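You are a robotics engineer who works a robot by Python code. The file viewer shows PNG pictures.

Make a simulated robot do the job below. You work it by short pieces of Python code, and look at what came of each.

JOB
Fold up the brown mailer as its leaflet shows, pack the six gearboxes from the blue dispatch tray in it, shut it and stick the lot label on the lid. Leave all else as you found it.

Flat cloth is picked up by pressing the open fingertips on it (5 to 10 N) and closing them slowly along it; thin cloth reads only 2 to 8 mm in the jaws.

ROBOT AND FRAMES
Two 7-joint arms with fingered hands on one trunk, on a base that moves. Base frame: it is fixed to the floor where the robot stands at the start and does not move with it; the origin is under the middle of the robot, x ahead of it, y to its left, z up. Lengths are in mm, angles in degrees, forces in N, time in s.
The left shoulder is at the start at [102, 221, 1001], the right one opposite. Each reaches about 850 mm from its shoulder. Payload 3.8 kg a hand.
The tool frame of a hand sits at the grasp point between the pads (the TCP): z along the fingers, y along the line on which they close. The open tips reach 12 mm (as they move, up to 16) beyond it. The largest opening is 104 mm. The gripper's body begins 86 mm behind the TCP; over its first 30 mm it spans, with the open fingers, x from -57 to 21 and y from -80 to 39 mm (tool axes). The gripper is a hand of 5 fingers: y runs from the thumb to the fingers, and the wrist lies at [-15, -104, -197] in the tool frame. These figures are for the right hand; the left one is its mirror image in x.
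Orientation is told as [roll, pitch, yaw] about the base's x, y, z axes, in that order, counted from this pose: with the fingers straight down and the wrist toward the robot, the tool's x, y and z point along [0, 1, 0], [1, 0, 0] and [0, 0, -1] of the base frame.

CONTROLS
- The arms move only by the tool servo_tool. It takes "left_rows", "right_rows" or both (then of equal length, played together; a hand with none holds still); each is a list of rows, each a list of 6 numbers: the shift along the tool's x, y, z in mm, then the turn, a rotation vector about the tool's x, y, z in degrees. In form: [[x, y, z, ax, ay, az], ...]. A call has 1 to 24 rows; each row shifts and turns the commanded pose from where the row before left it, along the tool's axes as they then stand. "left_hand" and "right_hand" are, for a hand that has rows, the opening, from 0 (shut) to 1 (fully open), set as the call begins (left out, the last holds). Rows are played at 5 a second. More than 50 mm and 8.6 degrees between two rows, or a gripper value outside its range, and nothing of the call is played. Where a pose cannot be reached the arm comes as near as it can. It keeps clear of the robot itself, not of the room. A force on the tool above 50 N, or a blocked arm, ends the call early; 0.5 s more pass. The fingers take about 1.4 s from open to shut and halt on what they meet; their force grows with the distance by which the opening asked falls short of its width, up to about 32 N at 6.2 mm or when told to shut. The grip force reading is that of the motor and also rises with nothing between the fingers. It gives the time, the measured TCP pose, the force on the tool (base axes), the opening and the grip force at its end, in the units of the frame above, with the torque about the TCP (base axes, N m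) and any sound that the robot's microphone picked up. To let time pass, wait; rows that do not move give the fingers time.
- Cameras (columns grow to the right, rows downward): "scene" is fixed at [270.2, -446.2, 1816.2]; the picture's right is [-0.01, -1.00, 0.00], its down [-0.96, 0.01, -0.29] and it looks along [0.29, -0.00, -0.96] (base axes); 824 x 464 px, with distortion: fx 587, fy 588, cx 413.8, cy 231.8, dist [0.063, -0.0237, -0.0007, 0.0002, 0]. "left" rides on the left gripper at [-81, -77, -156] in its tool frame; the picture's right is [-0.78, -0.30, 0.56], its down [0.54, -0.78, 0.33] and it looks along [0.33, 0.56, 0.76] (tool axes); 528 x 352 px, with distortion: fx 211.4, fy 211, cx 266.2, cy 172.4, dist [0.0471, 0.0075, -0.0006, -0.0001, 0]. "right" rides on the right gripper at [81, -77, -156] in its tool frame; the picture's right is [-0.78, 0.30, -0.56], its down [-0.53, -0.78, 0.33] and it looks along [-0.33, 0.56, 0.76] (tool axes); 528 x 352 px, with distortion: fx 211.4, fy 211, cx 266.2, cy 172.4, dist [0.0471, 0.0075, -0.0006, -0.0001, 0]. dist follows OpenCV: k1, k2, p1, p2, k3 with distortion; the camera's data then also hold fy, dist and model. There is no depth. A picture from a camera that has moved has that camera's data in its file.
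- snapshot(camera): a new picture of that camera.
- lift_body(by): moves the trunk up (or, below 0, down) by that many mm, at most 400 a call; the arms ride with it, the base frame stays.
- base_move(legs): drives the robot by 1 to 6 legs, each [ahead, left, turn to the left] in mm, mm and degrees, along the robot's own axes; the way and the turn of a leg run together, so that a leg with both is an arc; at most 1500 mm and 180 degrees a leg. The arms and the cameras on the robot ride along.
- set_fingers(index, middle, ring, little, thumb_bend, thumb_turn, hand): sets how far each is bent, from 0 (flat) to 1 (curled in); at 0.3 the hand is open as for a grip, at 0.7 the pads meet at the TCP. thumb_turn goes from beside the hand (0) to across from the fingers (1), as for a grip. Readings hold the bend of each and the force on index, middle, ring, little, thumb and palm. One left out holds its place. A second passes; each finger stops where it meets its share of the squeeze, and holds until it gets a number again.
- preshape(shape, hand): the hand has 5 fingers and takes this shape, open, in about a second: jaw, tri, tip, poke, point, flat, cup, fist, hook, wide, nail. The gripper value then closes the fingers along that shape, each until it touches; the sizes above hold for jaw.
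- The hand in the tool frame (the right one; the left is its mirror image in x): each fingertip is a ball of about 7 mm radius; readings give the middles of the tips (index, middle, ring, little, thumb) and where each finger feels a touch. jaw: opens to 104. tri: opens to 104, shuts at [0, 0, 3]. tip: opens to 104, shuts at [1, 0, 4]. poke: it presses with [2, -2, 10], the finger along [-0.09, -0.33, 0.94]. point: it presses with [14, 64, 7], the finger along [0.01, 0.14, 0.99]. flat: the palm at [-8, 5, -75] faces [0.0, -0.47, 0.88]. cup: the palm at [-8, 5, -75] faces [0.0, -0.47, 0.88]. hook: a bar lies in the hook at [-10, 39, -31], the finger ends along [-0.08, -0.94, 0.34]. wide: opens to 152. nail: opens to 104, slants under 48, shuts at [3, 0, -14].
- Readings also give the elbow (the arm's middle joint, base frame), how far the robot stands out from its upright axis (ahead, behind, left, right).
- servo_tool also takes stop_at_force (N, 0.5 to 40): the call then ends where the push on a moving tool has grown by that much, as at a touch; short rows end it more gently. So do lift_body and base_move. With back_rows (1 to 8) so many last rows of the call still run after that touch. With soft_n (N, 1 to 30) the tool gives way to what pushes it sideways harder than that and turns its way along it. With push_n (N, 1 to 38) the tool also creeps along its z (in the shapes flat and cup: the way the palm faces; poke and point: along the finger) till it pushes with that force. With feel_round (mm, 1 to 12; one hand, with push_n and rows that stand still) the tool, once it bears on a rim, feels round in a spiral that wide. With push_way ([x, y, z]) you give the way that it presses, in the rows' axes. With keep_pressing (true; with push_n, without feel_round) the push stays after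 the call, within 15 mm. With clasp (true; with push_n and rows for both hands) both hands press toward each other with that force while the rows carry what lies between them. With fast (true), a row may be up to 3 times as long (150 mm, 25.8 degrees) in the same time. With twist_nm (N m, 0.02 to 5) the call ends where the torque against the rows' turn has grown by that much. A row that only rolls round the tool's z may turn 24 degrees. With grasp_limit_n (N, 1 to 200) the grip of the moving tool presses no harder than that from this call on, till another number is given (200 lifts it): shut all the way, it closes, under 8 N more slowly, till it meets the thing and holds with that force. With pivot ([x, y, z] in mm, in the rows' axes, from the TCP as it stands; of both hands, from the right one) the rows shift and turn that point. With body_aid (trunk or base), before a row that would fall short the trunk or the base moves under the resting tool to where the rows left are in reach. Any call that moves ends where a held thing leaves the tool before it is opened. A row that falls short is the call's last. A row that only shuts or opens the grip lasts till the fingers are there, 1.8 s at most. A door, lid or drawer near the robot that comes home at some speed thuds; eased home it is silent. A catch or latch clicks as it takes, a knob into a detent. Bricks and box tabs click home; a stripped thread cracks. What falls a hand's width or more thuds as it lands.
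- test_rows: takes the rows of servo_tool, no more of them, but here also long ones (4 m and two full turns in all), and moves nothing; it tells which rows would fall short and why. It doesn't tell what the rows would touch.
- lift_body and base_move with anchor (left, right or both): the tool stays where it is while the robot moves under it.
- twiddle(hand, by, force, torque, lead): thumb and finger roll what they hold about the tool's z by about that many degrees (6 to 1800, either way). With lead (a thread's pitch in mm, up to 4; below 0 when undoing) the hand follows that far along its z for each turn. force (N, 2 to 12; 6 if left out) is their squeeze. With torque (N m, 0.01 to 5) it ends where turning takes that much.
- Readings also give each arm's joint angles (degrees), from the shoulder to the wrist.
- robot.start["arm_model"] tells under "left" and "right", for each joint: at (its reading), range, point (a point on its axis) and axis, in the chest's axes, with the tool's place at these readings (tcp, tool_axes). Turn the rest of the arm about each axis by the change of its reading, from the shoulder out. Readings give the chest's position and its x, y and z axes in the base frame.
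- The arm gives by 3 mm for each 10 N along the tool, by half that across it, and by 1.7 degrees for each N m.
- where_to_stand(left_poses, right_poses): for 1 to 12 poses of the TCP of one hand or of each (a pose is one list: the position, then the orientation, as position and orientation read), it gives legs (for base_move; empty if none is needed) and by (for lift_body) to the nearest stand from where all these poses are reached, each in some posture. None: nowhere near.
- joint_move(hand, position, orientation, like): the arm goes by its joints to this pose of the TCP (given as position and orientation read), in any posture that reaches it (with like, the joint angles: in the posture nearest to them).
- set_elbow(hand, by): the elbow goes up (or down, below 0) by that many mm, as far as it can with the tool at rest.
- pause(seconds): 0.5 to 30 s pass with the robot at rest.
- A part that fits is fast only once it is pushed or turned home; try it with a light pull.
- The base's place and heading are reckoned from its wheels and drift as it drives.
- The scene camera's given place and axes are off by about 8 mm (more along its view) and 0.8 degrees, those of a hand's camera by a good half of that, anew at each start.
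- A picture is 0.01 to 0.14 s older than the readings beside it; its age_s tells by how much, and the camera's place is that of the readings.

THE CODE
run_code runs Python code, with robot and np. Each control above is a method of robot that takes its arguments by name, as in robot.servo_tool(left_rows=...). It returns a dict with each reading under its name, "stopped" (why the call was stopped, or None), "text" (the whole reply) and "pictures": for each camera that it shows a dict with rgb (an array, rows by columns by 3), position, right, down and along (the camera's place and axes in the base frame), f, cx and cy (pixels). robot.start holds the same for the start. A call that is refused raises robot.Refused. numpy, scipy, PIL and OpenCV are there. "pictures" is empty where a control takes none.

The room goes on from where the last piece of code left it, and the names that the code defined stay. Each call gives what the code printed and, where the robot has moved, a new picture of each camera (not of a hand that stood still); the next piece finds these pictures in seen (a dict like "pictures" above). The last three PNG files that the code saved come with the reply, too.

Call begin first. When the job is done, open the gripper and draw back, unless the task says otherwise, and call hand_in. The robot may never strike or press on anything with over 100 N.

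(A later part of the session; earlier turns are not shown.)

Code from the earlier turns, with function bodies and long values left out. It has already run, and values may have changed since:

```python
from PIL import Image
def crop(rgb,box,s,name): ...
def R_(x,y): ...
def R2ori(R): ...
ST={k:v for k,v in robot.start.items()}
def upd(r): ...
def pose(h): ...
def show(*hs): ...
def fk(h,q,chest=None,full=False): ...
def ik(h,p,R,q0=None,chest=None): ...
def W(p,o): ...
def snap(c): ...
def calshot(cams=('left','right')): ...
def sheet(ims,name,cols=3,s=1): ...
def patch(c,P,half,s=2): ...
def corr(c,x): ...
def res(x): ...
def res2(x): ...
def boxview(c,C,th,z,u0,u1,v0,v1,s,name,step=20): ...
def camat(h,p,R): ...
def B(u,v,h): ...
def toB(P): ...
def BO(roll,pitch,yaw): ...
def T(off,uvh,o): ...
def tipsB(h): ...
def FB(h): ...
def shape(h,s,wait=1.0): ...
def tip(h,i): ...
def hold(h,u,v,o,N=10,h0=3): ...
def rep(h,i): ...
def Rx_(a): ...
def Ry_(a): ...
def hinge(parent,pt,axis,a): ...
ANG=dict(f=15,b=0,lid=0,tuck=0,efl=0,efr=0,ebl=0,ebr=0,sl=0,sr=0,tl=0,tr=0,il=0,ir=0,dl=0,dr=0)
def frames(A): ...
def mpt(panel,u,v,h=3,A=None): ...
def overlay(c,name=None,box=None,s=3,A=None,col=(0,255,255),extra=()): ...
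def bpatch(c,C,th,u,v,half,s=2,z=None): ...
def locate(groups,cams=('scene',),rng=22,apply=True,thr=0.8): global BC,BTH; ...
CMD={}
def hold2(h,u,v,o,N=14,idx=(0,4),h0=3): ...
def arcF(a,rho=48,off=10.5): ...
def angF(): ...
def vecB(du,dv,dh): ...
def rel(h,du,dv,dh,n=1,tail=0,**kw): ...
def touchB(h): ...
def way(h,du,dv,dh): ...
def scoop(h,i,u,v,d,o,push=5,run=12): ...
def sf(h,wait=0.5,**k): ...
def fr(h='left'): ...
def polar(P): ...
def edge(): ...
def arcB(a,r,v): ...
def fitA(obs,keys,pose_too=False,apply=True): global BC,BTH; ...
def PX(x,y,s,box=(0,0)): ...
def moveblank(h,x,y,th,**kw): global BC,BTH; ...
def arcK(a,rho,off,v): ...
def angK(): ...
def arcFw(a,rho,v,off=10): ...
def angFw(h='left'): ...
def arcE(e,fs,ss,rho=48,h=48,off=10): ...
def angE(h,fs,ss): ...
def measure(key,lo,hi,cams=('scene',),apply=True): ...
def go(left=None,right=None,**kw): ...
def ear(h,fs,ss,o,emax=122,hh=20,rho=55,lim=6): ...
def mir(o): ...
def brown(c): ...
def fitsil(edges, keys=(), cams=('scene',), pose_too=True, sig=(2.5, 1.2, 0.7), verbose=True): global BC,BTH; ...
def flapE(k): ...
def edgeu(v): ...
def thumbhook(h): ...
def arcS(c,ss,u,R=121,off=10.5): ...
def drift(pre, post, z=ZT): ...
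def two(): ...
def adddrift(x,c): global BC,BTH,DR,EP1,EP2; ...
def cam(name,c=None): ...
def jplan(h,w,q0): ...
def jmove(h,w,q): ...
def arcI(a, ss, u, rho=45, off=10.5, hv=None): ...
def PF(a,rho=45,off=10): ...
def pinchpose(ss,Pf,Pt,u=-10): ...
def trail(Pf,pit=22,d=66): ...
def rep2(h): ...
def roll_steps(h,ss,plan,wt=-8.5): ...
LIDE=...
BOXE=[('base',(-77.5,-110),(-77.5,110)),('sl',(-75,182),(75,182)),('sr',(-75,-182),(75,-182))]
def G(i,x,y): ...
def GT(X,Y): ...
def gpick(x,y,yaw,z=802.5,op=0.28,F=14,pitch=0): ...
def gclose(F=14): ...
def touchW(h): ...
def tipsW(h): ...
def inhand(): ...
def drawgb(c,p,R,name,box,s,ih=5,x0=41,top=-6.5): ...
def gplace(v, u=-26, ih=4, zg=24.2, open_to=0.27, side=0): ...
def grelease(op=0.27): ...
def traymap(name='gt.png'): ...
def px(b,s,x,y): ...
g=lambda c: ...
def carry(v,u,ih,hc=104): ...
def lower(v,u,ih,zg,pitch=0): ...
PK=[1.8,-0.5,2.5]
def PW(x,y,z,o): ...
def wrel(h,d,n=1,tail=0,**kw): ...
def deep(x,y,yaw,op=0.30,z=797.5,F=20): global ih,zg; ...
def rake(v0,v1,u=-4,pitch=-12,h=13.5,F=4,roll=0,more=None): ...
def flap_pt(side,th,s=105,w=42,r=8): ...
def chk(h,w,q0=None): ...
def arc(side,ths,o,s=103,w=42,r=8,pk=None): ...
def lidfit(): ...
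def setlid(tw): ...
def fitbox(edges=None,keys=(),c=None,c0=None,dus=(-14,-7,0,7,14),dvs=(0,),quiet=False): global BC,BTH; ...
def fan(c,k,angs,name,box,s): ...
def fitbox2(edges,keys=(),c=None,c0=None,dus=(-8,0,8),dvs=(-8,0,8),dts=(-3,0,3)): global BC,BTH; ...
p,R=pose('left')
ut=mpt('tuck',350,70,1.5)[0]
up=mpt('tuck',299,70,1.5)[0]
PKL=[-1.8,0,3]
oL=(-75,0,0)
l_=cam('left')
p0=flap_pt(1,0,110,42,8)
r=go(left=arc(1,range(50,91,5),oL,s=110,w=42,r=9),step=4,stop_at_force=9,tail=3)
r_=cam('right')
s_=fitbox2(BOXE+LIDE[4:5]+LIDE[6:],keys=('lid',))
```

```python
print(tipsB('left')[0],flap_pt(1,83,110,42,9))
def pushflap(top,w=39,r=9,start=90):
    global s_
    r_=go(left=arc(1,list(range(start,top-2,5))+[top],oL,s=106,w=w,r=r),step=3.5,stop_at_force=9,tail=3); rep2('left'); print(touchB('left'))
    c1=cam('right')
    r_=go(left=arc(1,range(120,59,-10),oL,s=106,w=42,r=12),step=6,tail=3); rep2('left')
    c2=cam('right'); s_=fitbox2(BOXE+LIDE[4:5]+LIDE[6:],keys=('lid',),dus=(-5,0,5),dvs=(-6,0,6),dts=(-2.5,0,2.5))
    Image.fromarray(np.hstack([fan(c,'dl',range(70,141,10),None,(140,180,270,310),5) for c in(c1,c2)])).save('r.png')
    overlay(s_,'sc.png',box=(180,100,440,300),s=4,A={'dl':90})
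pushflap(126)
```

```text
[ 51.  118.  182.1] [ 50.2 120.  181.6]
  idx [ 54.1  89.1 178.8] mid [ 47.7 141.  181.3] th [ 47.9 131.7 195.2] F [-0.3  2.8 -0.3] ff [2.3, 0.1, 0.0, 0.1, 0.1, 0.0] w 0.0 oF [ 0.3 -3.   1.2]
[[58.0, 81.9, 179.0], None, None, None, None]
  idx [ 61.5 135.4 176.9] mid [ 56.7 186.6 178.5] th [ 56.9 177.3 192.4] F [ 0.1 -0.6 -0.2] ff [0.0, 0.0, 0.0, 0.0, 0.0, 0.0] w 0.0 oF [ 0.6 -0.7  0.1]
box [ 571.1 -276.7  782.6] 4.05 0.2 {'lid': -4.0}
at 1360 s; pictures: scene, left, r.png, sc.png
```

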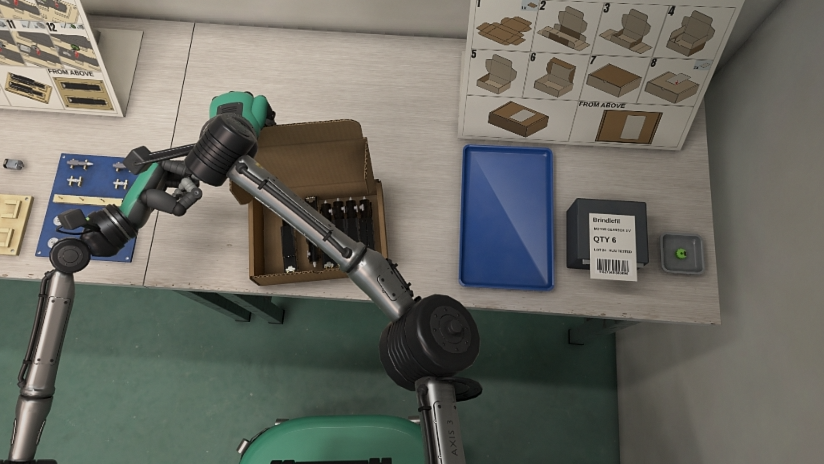

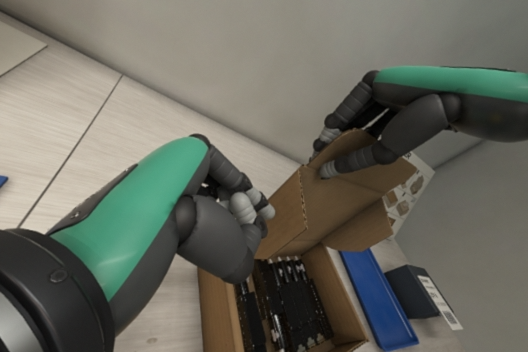

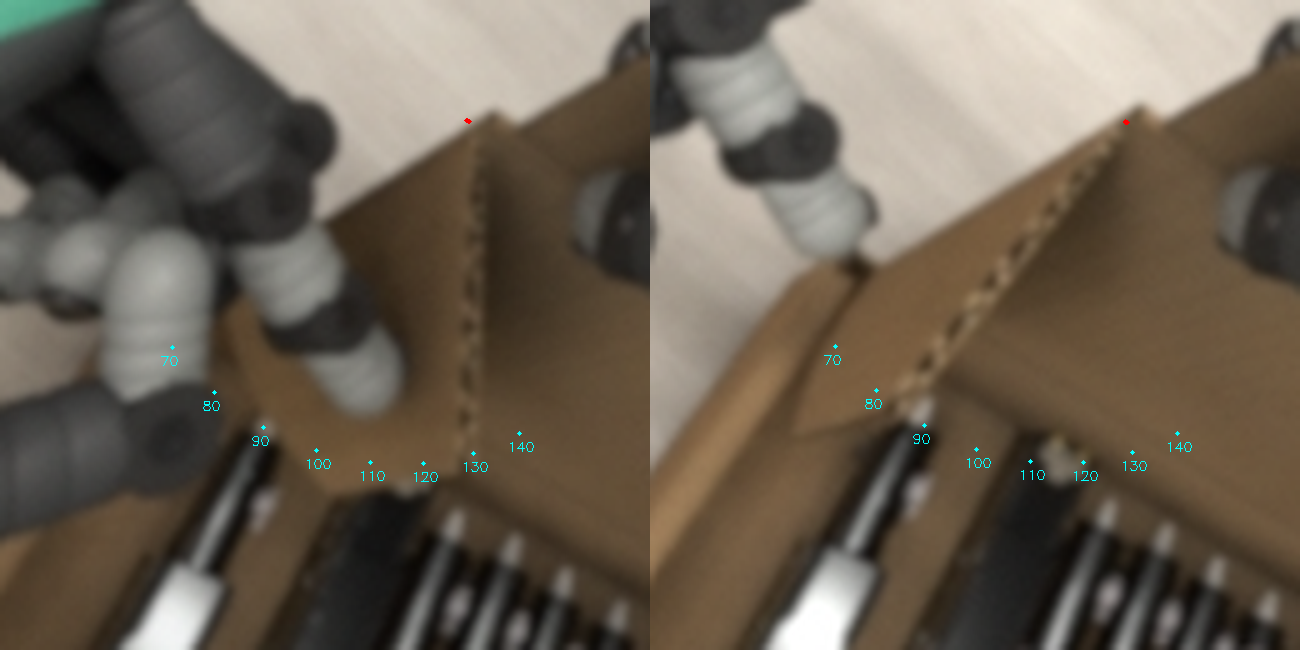

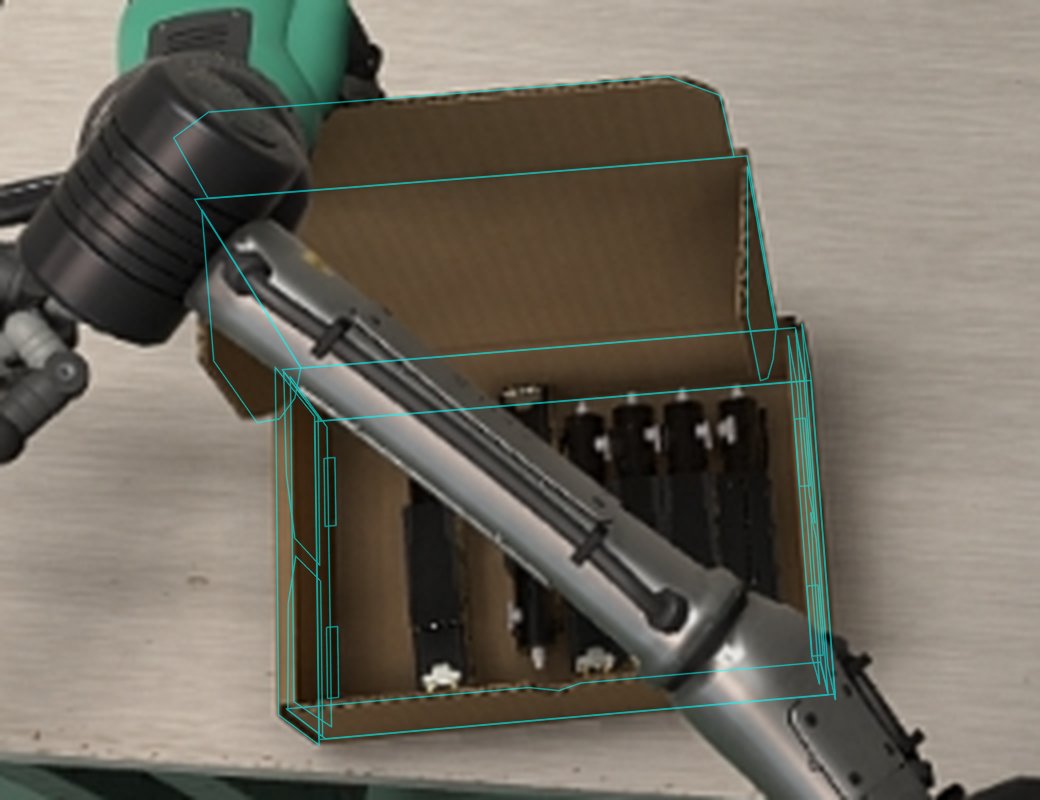

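```python
pushflap(133,start=75)
```

```text
idx [ 51.4  83.2 177.1] mid [ 45.9 134.8 179.5] th [ 46.1 125.5 193.4] F [-0.9  1.8  0.3] ff [2.2, 0.0, 0.1, 0.0, 0.0, 0.1] w 0.0 oF [ 0.7 -2.2  0.1]
[[55.5, 75.5, 177.7], None, None, None, None]
  idx [ 56.7 136.7 178.6] mid [ 52.  188.3 180.1] th [ 52.2 179.  194. ] F [-0.1  1.2 -0.3] ff [0.0, 0.0, 0.1, 0.0, 0.0, 0.0] w 0.0 oF [ 0.2 -0.6 -0.4]
box [ 572.8 -276.8  782.6] 3.87 0.194 {'lid': -3.2}
at 1370 s; pictures: scene, r.png, sc.png
```

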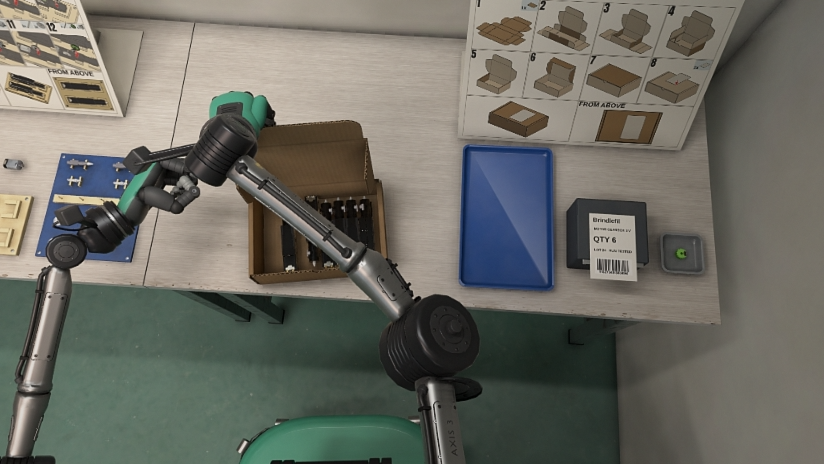

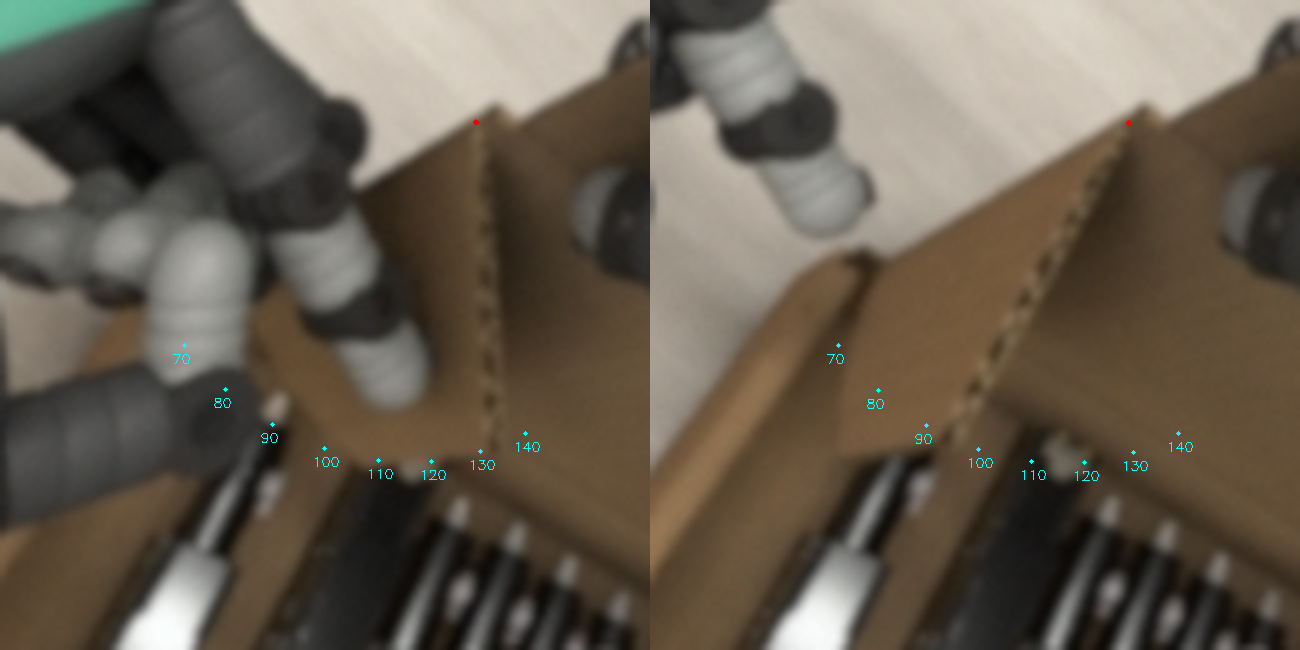

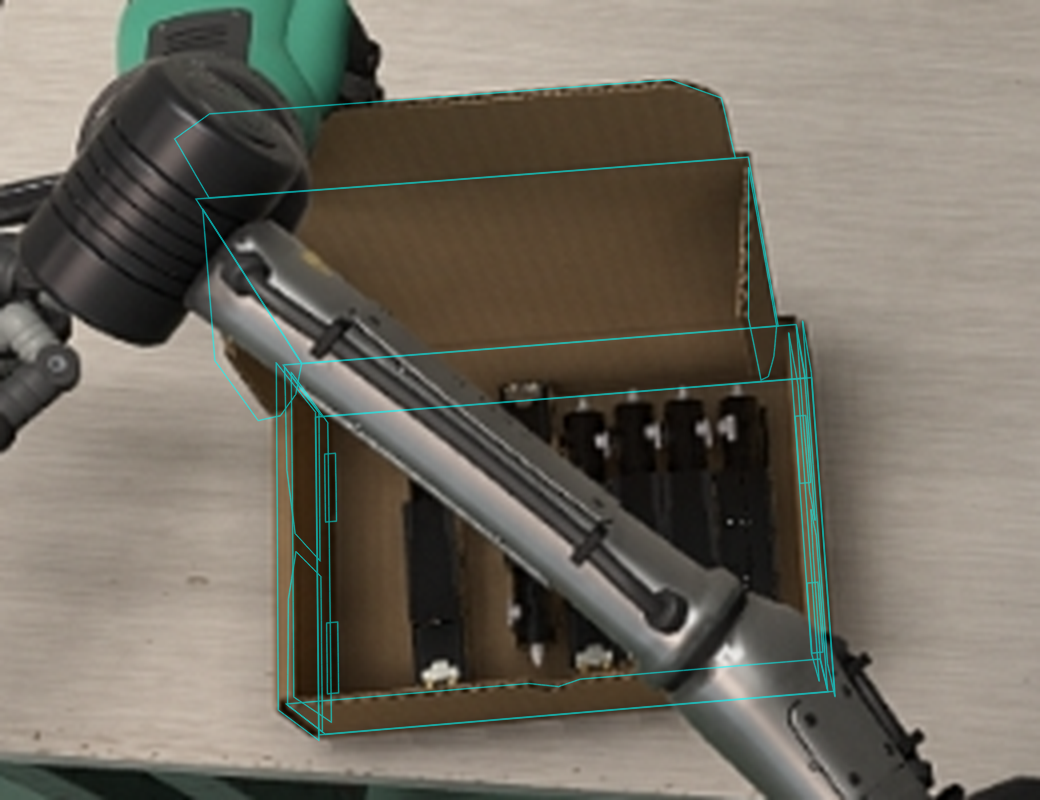

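```python
ANG['dl']=93.5; ANG['dr']=98
oI=(-75,0,45)
def inpt(th,w=41,s=100): return mpt('dr',141.5+s,-(104.5+w),3+8,{**ANG,'dr':th})
print(inpt(98),inpt(70))
ws=[T(PKL,(10,150,178),(-75,0,10)),T(PKL,(-10,60,172),(-75,0,35)),T(PKL,(10,-40,172),oI),T(PKL,inpt(98)+[0,14,0],oI)]
go(left=ws,test=True)
for w in ws: chk('left',w)
print(ST['right_elbow'])
```

```text
[ 44.9 -89.4 170.1] [  42.4 -109.6  170.3]
every row is in reach
left [  9.  30.  -6. 107.  74. -35.  39.] 0.0 0.0 elbow [106.5 107.  935. ]
left [ -7. -22.  -6. 119.  11. -35.  47.] 0.0 0.0 elbow [  32.1 -151.6  918.1]
left [  0. -22. -24. 104. -50. -31. 107.] 0.0 0.0 elbow [  62.7 -160.   920.2]
left [ 19. -10. -36.  92. 129.  45. -50.] 0.0 0.0 elbow [ 148.1 -104.   914.2]
[343.5, -462.4, 1109.6]
at 1370 s; pictures: scene
```

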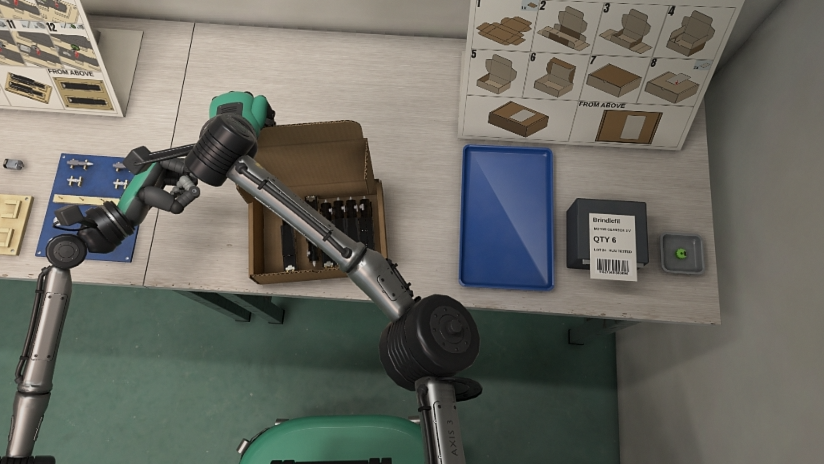

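```python
oI=(-75,0,28)
ws=[T(PKL,(5,155,178),(-75,0,5)),T(PKL,(-10,60,172),(-75,0,20)),T(PKL,(20,-40,172),oI),T(PKL,inpt(98)+[0,14,0],oI)]
r=go(left=ws,step=14,astep=4,stop_at_force=3,tail=2); show('left'); rep2('left')
assert not r['stopped']
r=go(left=[T(PKL,inpt(t),oI) for t in(98,90,80,72)],step=3,stop_at_force=6,tail=3); rep2('left'); print(touchB('left'))
sa=cam('scene')
r=go(left=[T(PKL,inpt(98)+[0,16,0],oI)],step=6,tail=3)
sb=cam('scene')
Image.fromarray(np.hstack([fan(c,'dr',range(60,111,10),None,(340,125,410,215),9) for c in(sa,sb)])).save('sc.png')
l_=cam('left'); overlay(l_,'l.png',box=(200,100,450,330),s=4);
```

```text
left p [ 619.9 -346.2  951.9] o [-75.    0.   31.6] F [ 1.5 -0.1 -0.5] w 0.0 ff [0.1, 0.0, 0.0, 0.0, 0.0, 0.0] q [24, 3, -37, 95, -19, -35, 113]
  idx [ 45.3 -75.5 174.1] mid [ 17.1 -32.  175.7] th [ 21.6 -40.1 189.6] F [ 1.5 -0.2 -0.5] ff [0.1, 0.0, 0.0, 0.0, 0.0, 0.0] w 0.0 oF [-0.1  0.3  0.5]
  idx [  40.7 -108.8  169.4] mid [ 14.8 -65.3 171.8] th [ 19.4 -73.3 185.7] F [0.2 1.9 0.5] ff [1.3, 0.1, 0.0, 0.1, 0.0, 0.0] w 0.0 oF [-0.2 -0.8  0.3]
[[47.6, -114.5, 169.8], None, None, None, None]
at 1389 s; pictures: scene, left, sc.png, l.png
```

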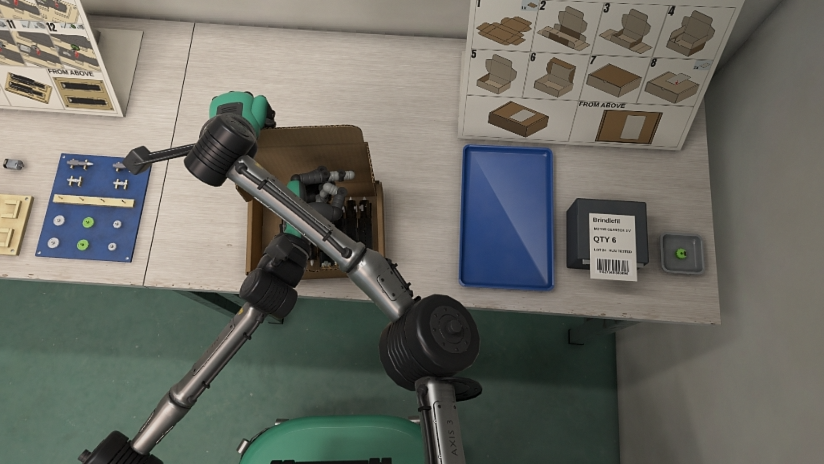

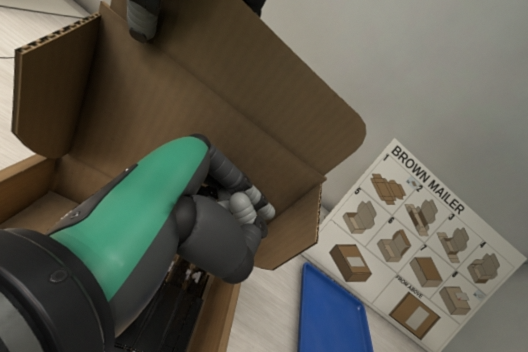

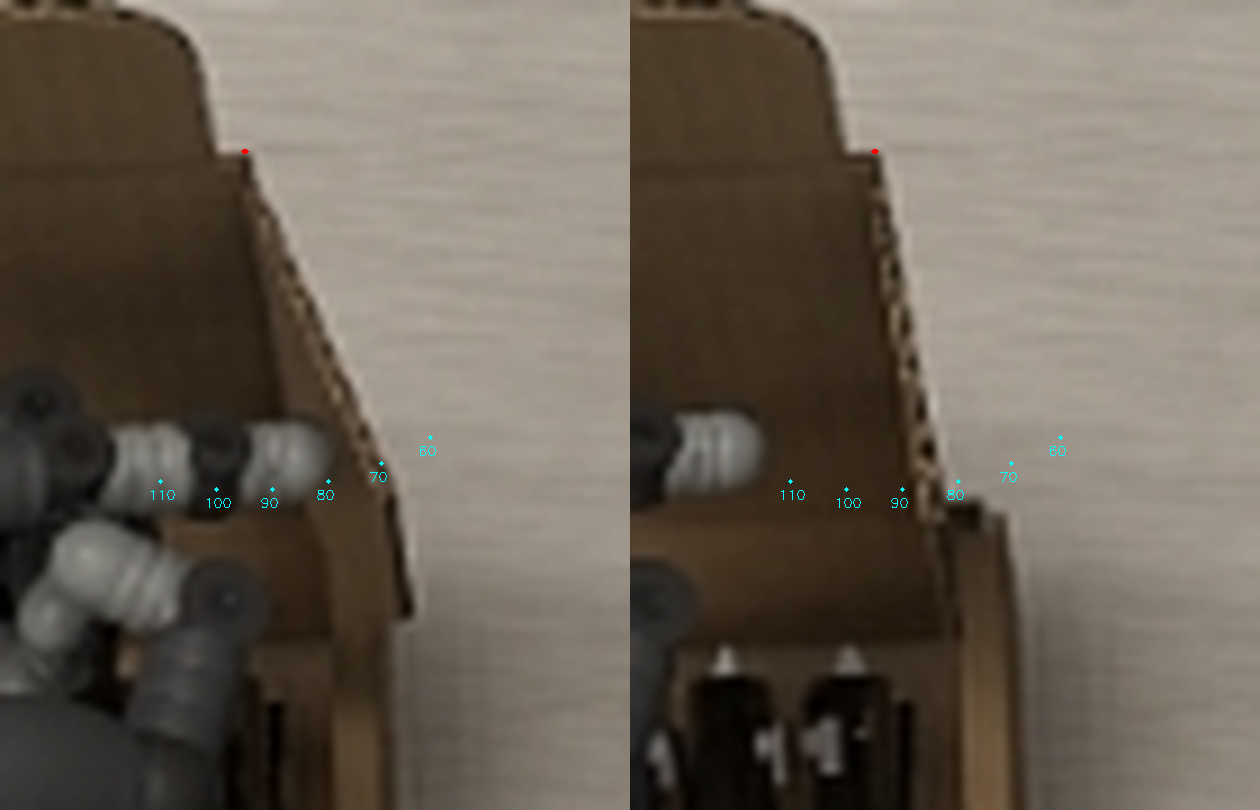

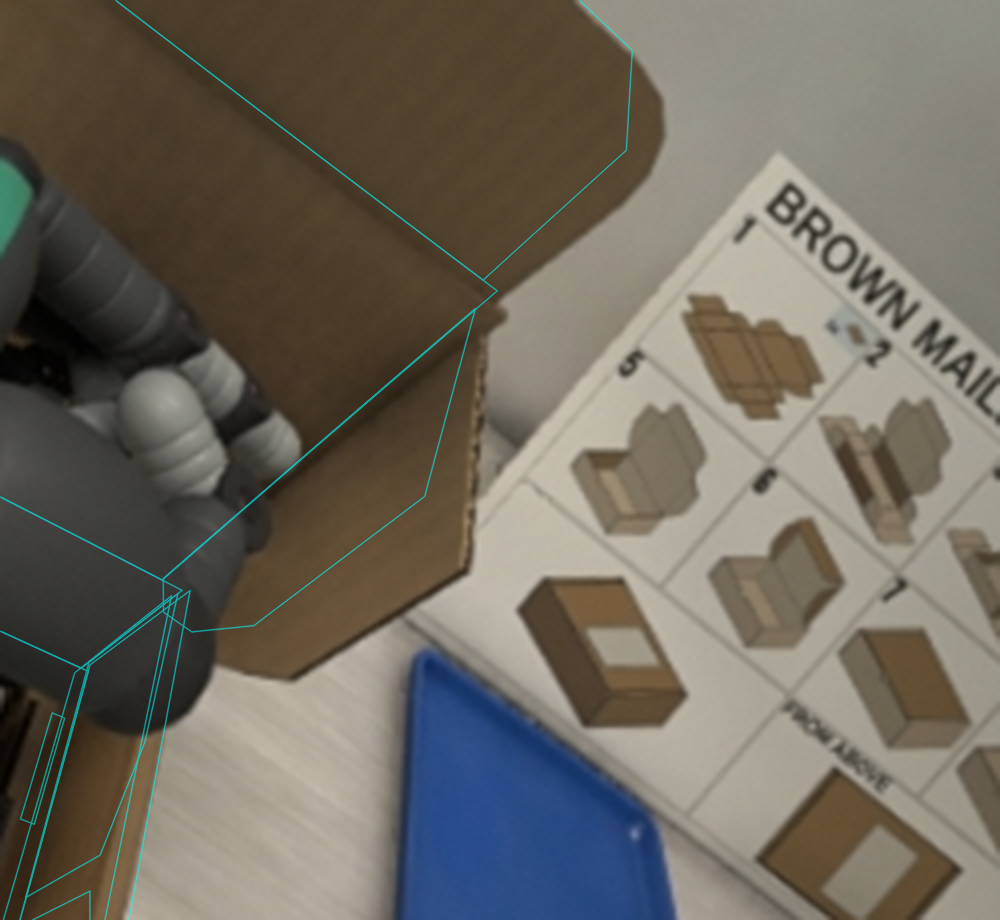

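```python
r=go(left=[T(PKL,(10,-40,172),oI),T(PKL,(-15,60,172),(-75,0,15)),T(PKL,(-5,165,180),(-75,0,0)),T(PKL,(0,220,200),(-60,0,0))],step=18,astep=5,tail=1); show('left')
upd(robot.servo_tool(right_rows=[[0]*6]*6,right_hand=0.36,grasp_limit_n=200))
p,R=pose('right')
r=go(right=[(p+[4,0,85],R)],step=12,sync=True,tail=1); assert not r['stopped']
r=go(right=[W([600,-330,1105],[0,0,10]),W([560,-520,1060],[0,0,25])],step=25,astep=5,tail=1); show('right')
ANG['dr']=87
s_=fitbox2(BOXE+LIDE[4:],keys=('lid',),dus=(-4,4),dvs=(-4,4),dts=(-3,-1,1))
overlay(s_,'sc.png',box=(200,100,420,300),s=5)
crop(s_['rgb'],(340,125,410,215),10,'sc2.png')
```

```text
left p [557.4 -54.1 978.1] o [-60.3   0.    4. ] F [ 0.3  0.2 -0.2] w 0.0 ff [0.0, 0.0, 0.0, 0.1, 0.0, 0.0] q [103, 76, -118, 105, -15, 15, 166]
right p [ 560.9 -520.4 1059.8] o [-0.1  0.  25.3] F [ 0.6  1.1 -0.7] w 36.2 ff [0.0, 0.0, 0.0, 0.1, 0.1, 0.0] q [57, 53, -27, 104, 68, -85, 6]
box [ 573.7 -273.4  782.6] 1.67 0.239 {'lid': -1.8}
at 1401 s; pictures: scene, right, left, sc.png, sc2.png
```

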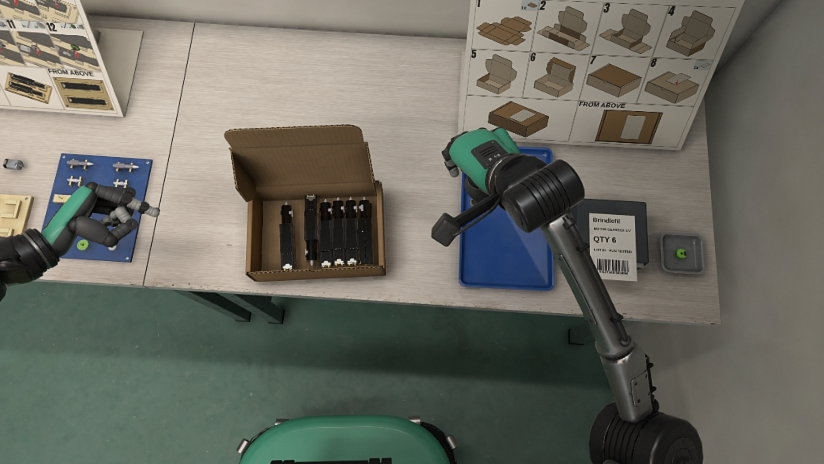

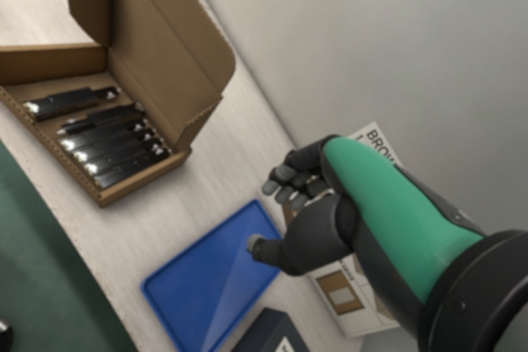

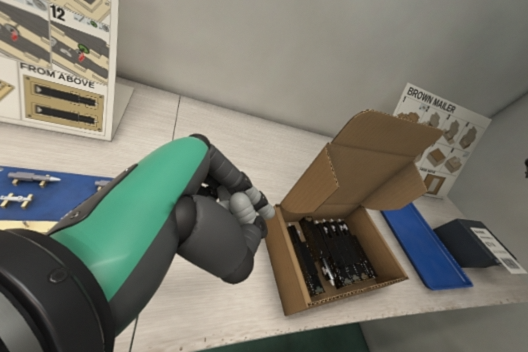

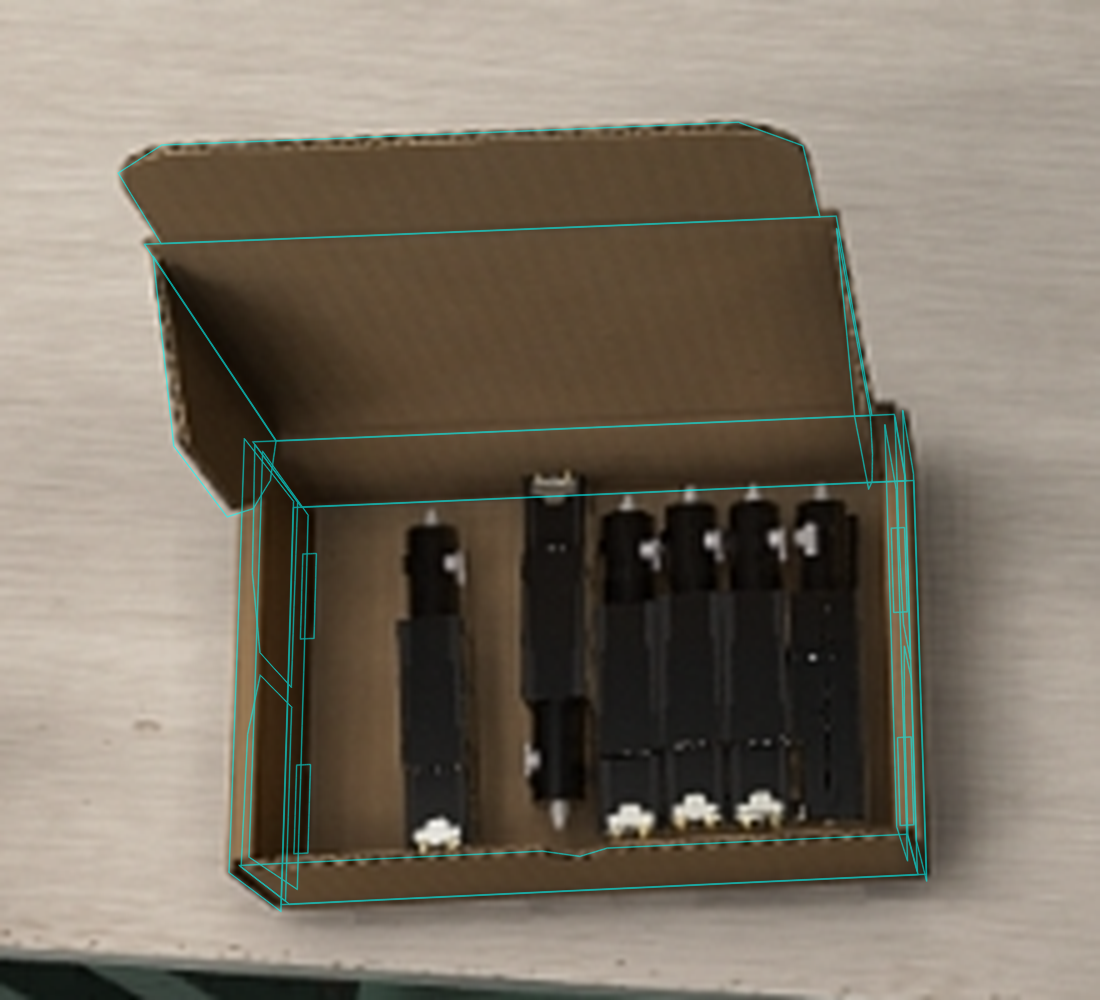

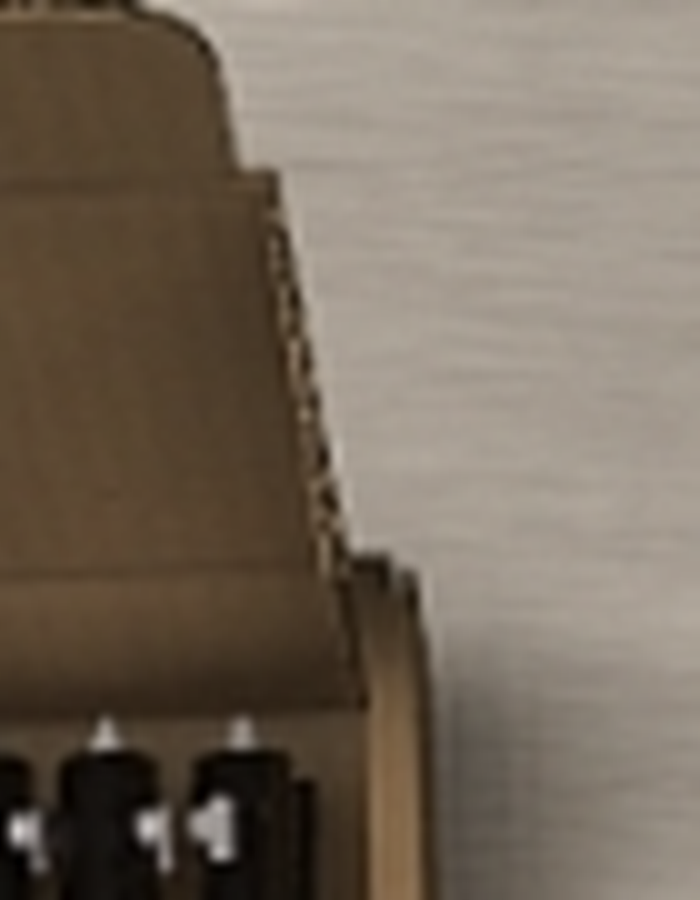

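```python
ANG['dr']=86; ANG['lid']=-1.0
print(mpt('lid',291,0,1.5),mpt('lid',141.5+120,20,3+8))
def tuck_pt(th,v=0,w=43,r=8,A=None): return mpt('tuck',291+w,v,-r,{**ANG,**(A or {}),'tuck':th})
sp=mpt('lid',141.5+120,15,3+8)
for o_ in((-90,0,60),(-80,0,60),(-70,0,60)):
    for q0 in([20,20,-10,95,60,-35,30],[20,10,-30,95,0,-45,100],[30,30,-30,90,120,40,-40]):
        print(o_,end=' '); chk('left',T(PKL,sp,o_),q0)
for th in(0,50,95): print(tuck_pt(th,-10)); chk('right',T(PK,tuck_pt(th,-10),(0,-5,0)))
```

```text
[ 81.9   0.  216.9] [ 71.3  20.  187.7]
(-90, 0, 60) left [  9. -22. -16.  90.  90.  26. -23.] 0.0 0.0 elbow [ 105.3 -156.1  921.9]
(-90, 0, 60) left [ 21.   1. -38.  90. -69. -49. 164.] 0.0 0.0 elbow [162.  -50.7 911. ]
(-90, 0, 60) left [ 23.   3. -40.  90. 113.  51. -15.] 0.0 0.0 elbow [169.4 -41.2 913.4]
(-80, 0, 60) left [ 15. -12. -26.  95. -63. -43. 137.] 0.0 0.0 elbow [ 132.3 -109.   910.9]
(-80, 0, 60) left [ 22.  -1. -36.  95. -56. -53. 144.] 0.0 0.0 elbow [163.4 -58.7 912. ]
(-80, 0, 60) left [ 24.   2. -39.  95. 126.  56. -34.] 0.0 0.0 elbow [172.3 -46.7 914.7]
(-70, 0, 60) left [ 17. -14. -26.  97. -53. -52. 120.] 0.0 0.0 elbow [ 142.9 -119.6  916.9]
(-70, 0, 60) left [ 24.  -3. -35.  97. -46. -61. 129.] 0.0 0.0 elbow [173.4 -69.3 917. ]
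(-70, 0, 60) left [ 26.   1. -38.  97. 136.  64. -48.] 0.0 0.0 elbow [186.  -51.5 921. ]
[ 92.9 -10.  259.5]
right [ 74.  12. -51.  78.  28. -86.  43.] 0.0 0.0 elbow [ 336.3 -517.5 1097.1]
[ 56.3 -10.  252.7]
right [ 70.  15. -50.  89.  27. -91.  46.] 0.0 0.0 elbow [ 326.4 -534.6 1078.3]
[ 38.4 -10.  224.1]
right [ 69.  20. -55.  94.  29. -89.  51.] 0.0 0.0 elbow [ 318.7 -554.9 1072.1]
at 1401 s; pictures: none, as the robot has not moved
```

```python
r=go(left=[T(PKL,(-60,200,215),(-70,0,15))],step=20,astep=5,tail=1); show('left')
wj=T(PKL,(-50,130,205),(-80,0,45))
for q0 in([10,10,-20,115,-40,-50,130],[10,10,-20,115,130,50,-40]): q=jplan('left',wj,q0)
```

```text
left p [507.8 -73.4 990.9] o [-70.1  -0.1  16.7] F [-0.5 -0.7 -0.1] w 0.0 ff [0.0, 0.0, 0.0, 0.1, 0.0, 0.0] q [1, 82, -19, 124, 0, -4, 149]
[ -6.2  27.5 -20.1 132.2 -27.3 -39.1 130.3] 0.0
   [507.2 -73.  992.7] [-70.1  -0.2  16.8] elbow [  86.4  251.4 1136.7]
   [509.1 -95.2 980. ] [-72.6  -2.1  20.8] elbow [  79.4  237.  1082.1]
   [ 511.5 -115.   974.3] [-75.2  -3.3  26. ] elbow [  69.9  212.5 1031.6]
   [ 514.1 -130.5  974.2] [-77.4  -3.4  32.2] elbow [ 58.6 178.8 987.2]
   [ 516.5 -139.9  977.9] [-79.2  -2.4  39.1] elbow [ 46.3 137.1 950.4]
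   [ 517.6 -142.6  983.2] [-80.   -0.   46.7] elbow [ 33.9  89.1 922.6]
[ -4.1  32.3 -22.8 132.2 150.6  41.3 -43.4] 0.0
   [507.2 -73.  992.7] [-70.1  -0.2  16.8] elbow [  86.4  251.4 1136.7]
   [ 476.  -130.  1013.6] [-80.5  -5.4   8.8] elbow [  80.5  238.6 1086.6]
   [ 471.  -151.1 1057.7] [-93.5 -14.5  14.3] elbow [  73.   217.2 1039.7]
   [ 491.4 -137.  1080.3] [-102.3  -16.    31.1] elbow [ 64.3 187.9 997.5]
   [ 517.2 -119.7 1051.5] [-97.1  -9.   45.3] elbow [ 54.9 151.7 961.4]
   [ 517.6 -142.6  983.2] [-80.   -0.   46.7] elbow [ 45.3 109.5 932.4]
at 1403 s; pictures: scene, left
```

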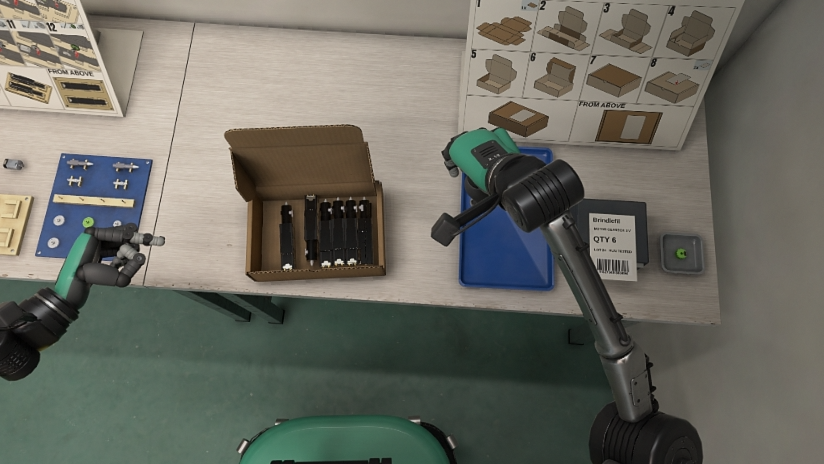

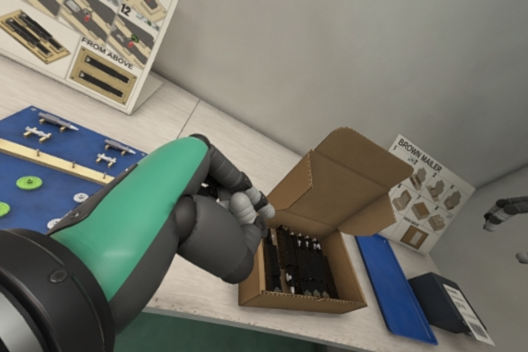

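```python
q,e,a=ik('left',*wj,q0=[10,10,-20,115,-40,-50,130]); jmove('left',wj,q)
oS=(-80,0,60)
sp=mpt('lid',141.5+118,15,3+8)
r=go(left=[T(PKL,(0,50,190),oS),T(PKL,sp-[15,0,0],oS)],step=15,astep=4,tail=2,stop_at_force=3); show('left'); rep2('left')
shape('right','poke',0.5)
oP=(0,-5,0)
r=go(right=[T(PK,(40,-180,310),(0,-5,10)),T(PK,(100,-30,310),oP),T(PK,tuck_pt(0,-5)+[12,0,40],oP)],step=22,astep=5,tail=2); show('right')
l_=cam('left'); overlay(l_,'l.png',box=(150,0,450,300),s=3,extra=[tipsW('left')[0],tipsW('right')[0]])
r_=cam('right'); overlay(r_,'r.png',box=(100,100,400,352),s=3,extra=[tipsW('left')[0],tipsW('right')[0]]);
```

```text
left p [ 516.3 -142.5  984. ] o [-79.7  -0.1  46.6] F [ 0.3  0.  -0.3] w 0.0 ff [0.0, 0.0, 0.0, 0.0, 0.0, 0.0] q [9, 49, -38, 132, -33, -51, 157]
left p [ 628.8 -253.   965.2] o [-80.1   0.   61.9] F [0.  0.1 0.4] w 0.0 ff [0.1, 0.0, 0.0, 0.0, 0.0, 0.1] q [28, 9, -47, 97, -50, -64, 152]
  idx [ 59.4  18.  187. ] mid [ 12.5  39.4 184.8] th [ 19.6  35.6 199.4] F [0.  0.1 0.4] ff [0.1, 0.0, 0.0, 0.0, 0.0, 0.1] w 0.0 oF [-0.1  0.1 -0.6]
right poke [[2.0, 1.6, 2.8], [-9.4, -3.4, -47.1], [-24.6, -8.2, -55.5], [-38.2, -8.6, -62.2], [7.0, -3.2, -40.3]]
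right p [ 678.3 -275.7 1080.6] o [ 0.  -4.9  1.7] F [ 0.2 -0.4 -0.5] w 0.0 ff [0.0, 0.0, 0.0, 0.0, 0.0, 0.0] q [80, 9, -50, 71, 30, -88, 40]
at 1418 s; pictures: scene, right, left, l.png, r.png
```

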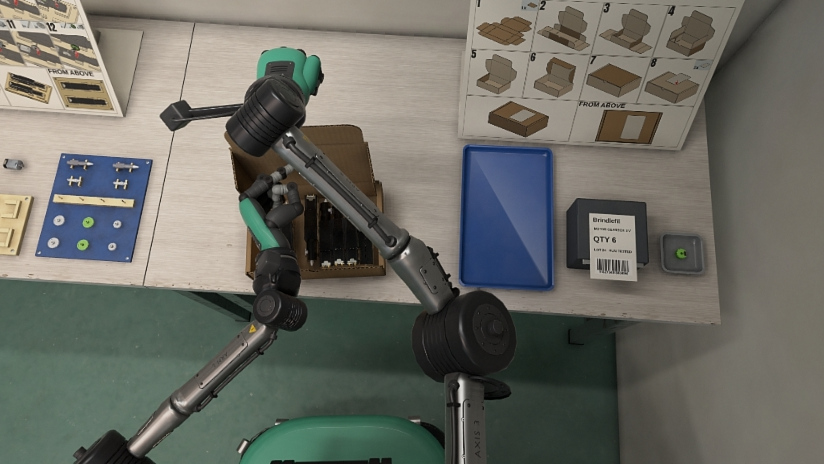

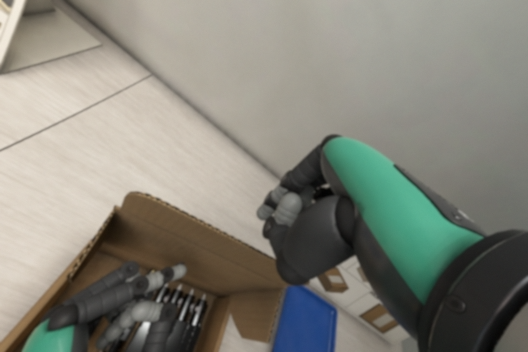

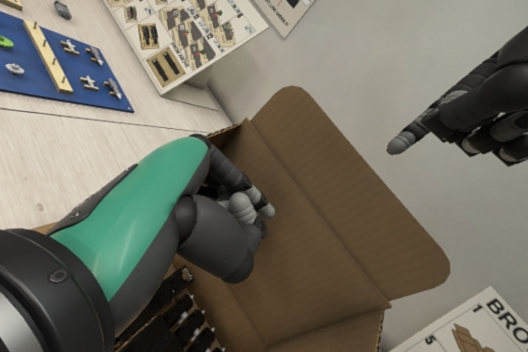

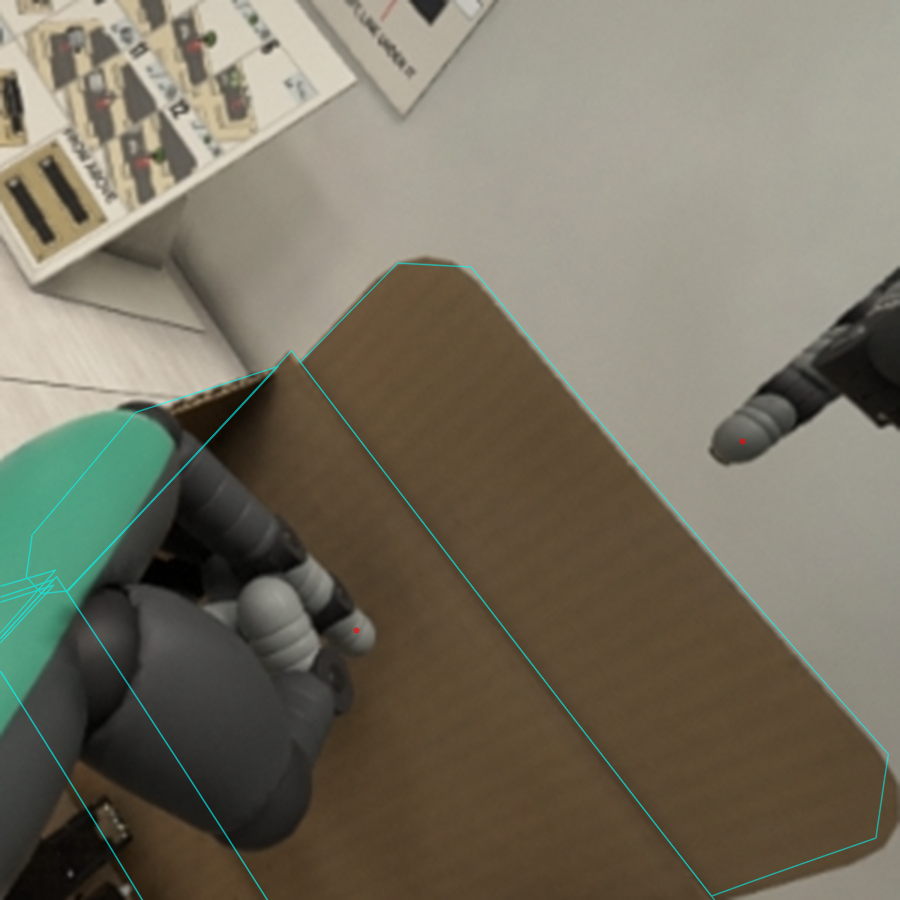

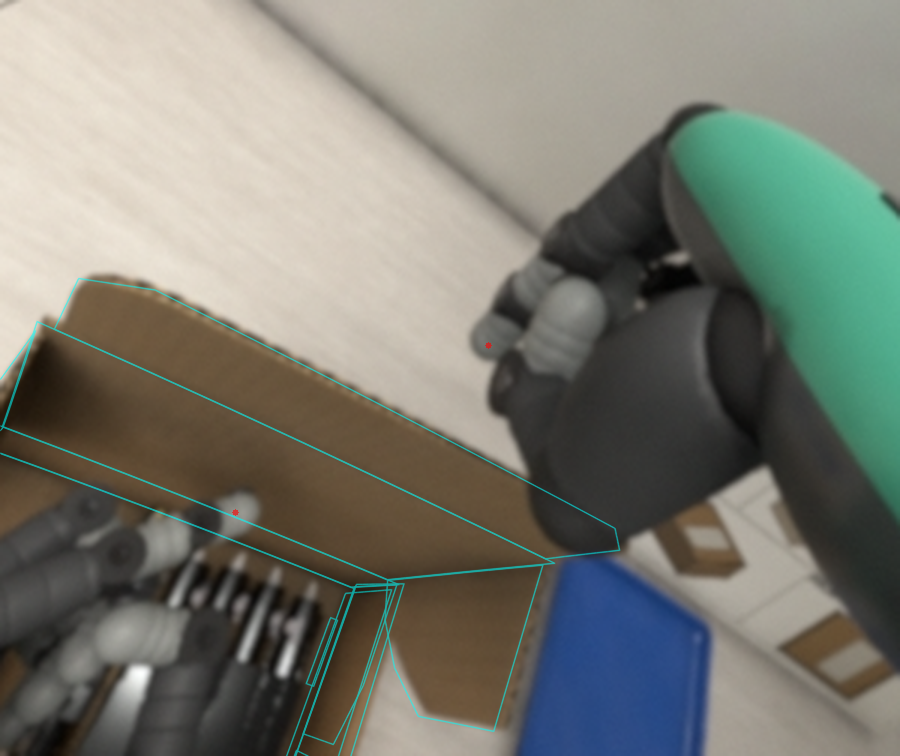

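```python
r=go(left=[T(PKL,sp+[0,0,0],oS)],step=3,tail=2,stop_at_force=2); rep2('left')
r=go(right=[T(PK,tuck_pt(0,8)+[9,0,0],oP)],step=6,tail=1,stop_at_force=2.5); rep2('right'); assert not r['stopped']
r=go(right=[T(PK,tuck_pt(t,8),oP) for t in range(0,51,5)],step=4,tail=3,stop_at_force=10); rep2('right'); rep2('left'); print(touchB('right'),touchB('left'))
l_=cam('left'); overlay(l_,'l.png',box=(150,0,500,330),s=3,A={'tuck':50},extra=[tipsW('left')[0],tipsW('right')[0]]);
```

```text
idx [ 71.7  13.2 184.9] mid [ 25.   35.  182.8] th [ 32.   31.1 197.4] F [ 0.4 -0.7  0.3] ff [0.0, 0.1, 0.0, 0.0, 0.1, 0.0] w 0.0 oF [0.1 0.2 0.3]
  idx [103.9   8.4 259. ] mid [ 94.7  -3.  308.3] th [ 95.2  12.3 302.4] F [0.5 0.1 0.3] ff [0.0, 0.1, 0.0, 0.1, 0.1, 0.0] w 0.0 oF [ 0.3  0.5 -0.2]
  idx [ 56.4   8.8 252.3] mid [ 50.2  -3.8 301.1] th [ 50.7  11.5 295.2] F [ 2.2  0.  -0.3] ff [1.5, 0.1, 0.0, 0.0, 0.0, 0.0] w 0.0 oF [-0.3  0.4 -0.9]
  idx [ 67.2  10.9 187.3] mid [ 25.   36.9 183.8] th [ 32.1  33.  198.4] F [-0.3  0.4 -0.9] ff [1.2, 0.0, 0.1, 0.0, 0.0, 0.1] w 0.0 oF [ 2.2  0.  -0.3]
[[51.2, 9.2, 249.4], None, None, None, None] [[74.0, 8.2, 189.7], None, None, None, None]
at 1425 s; pictures: scene, right, left, l.png
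```

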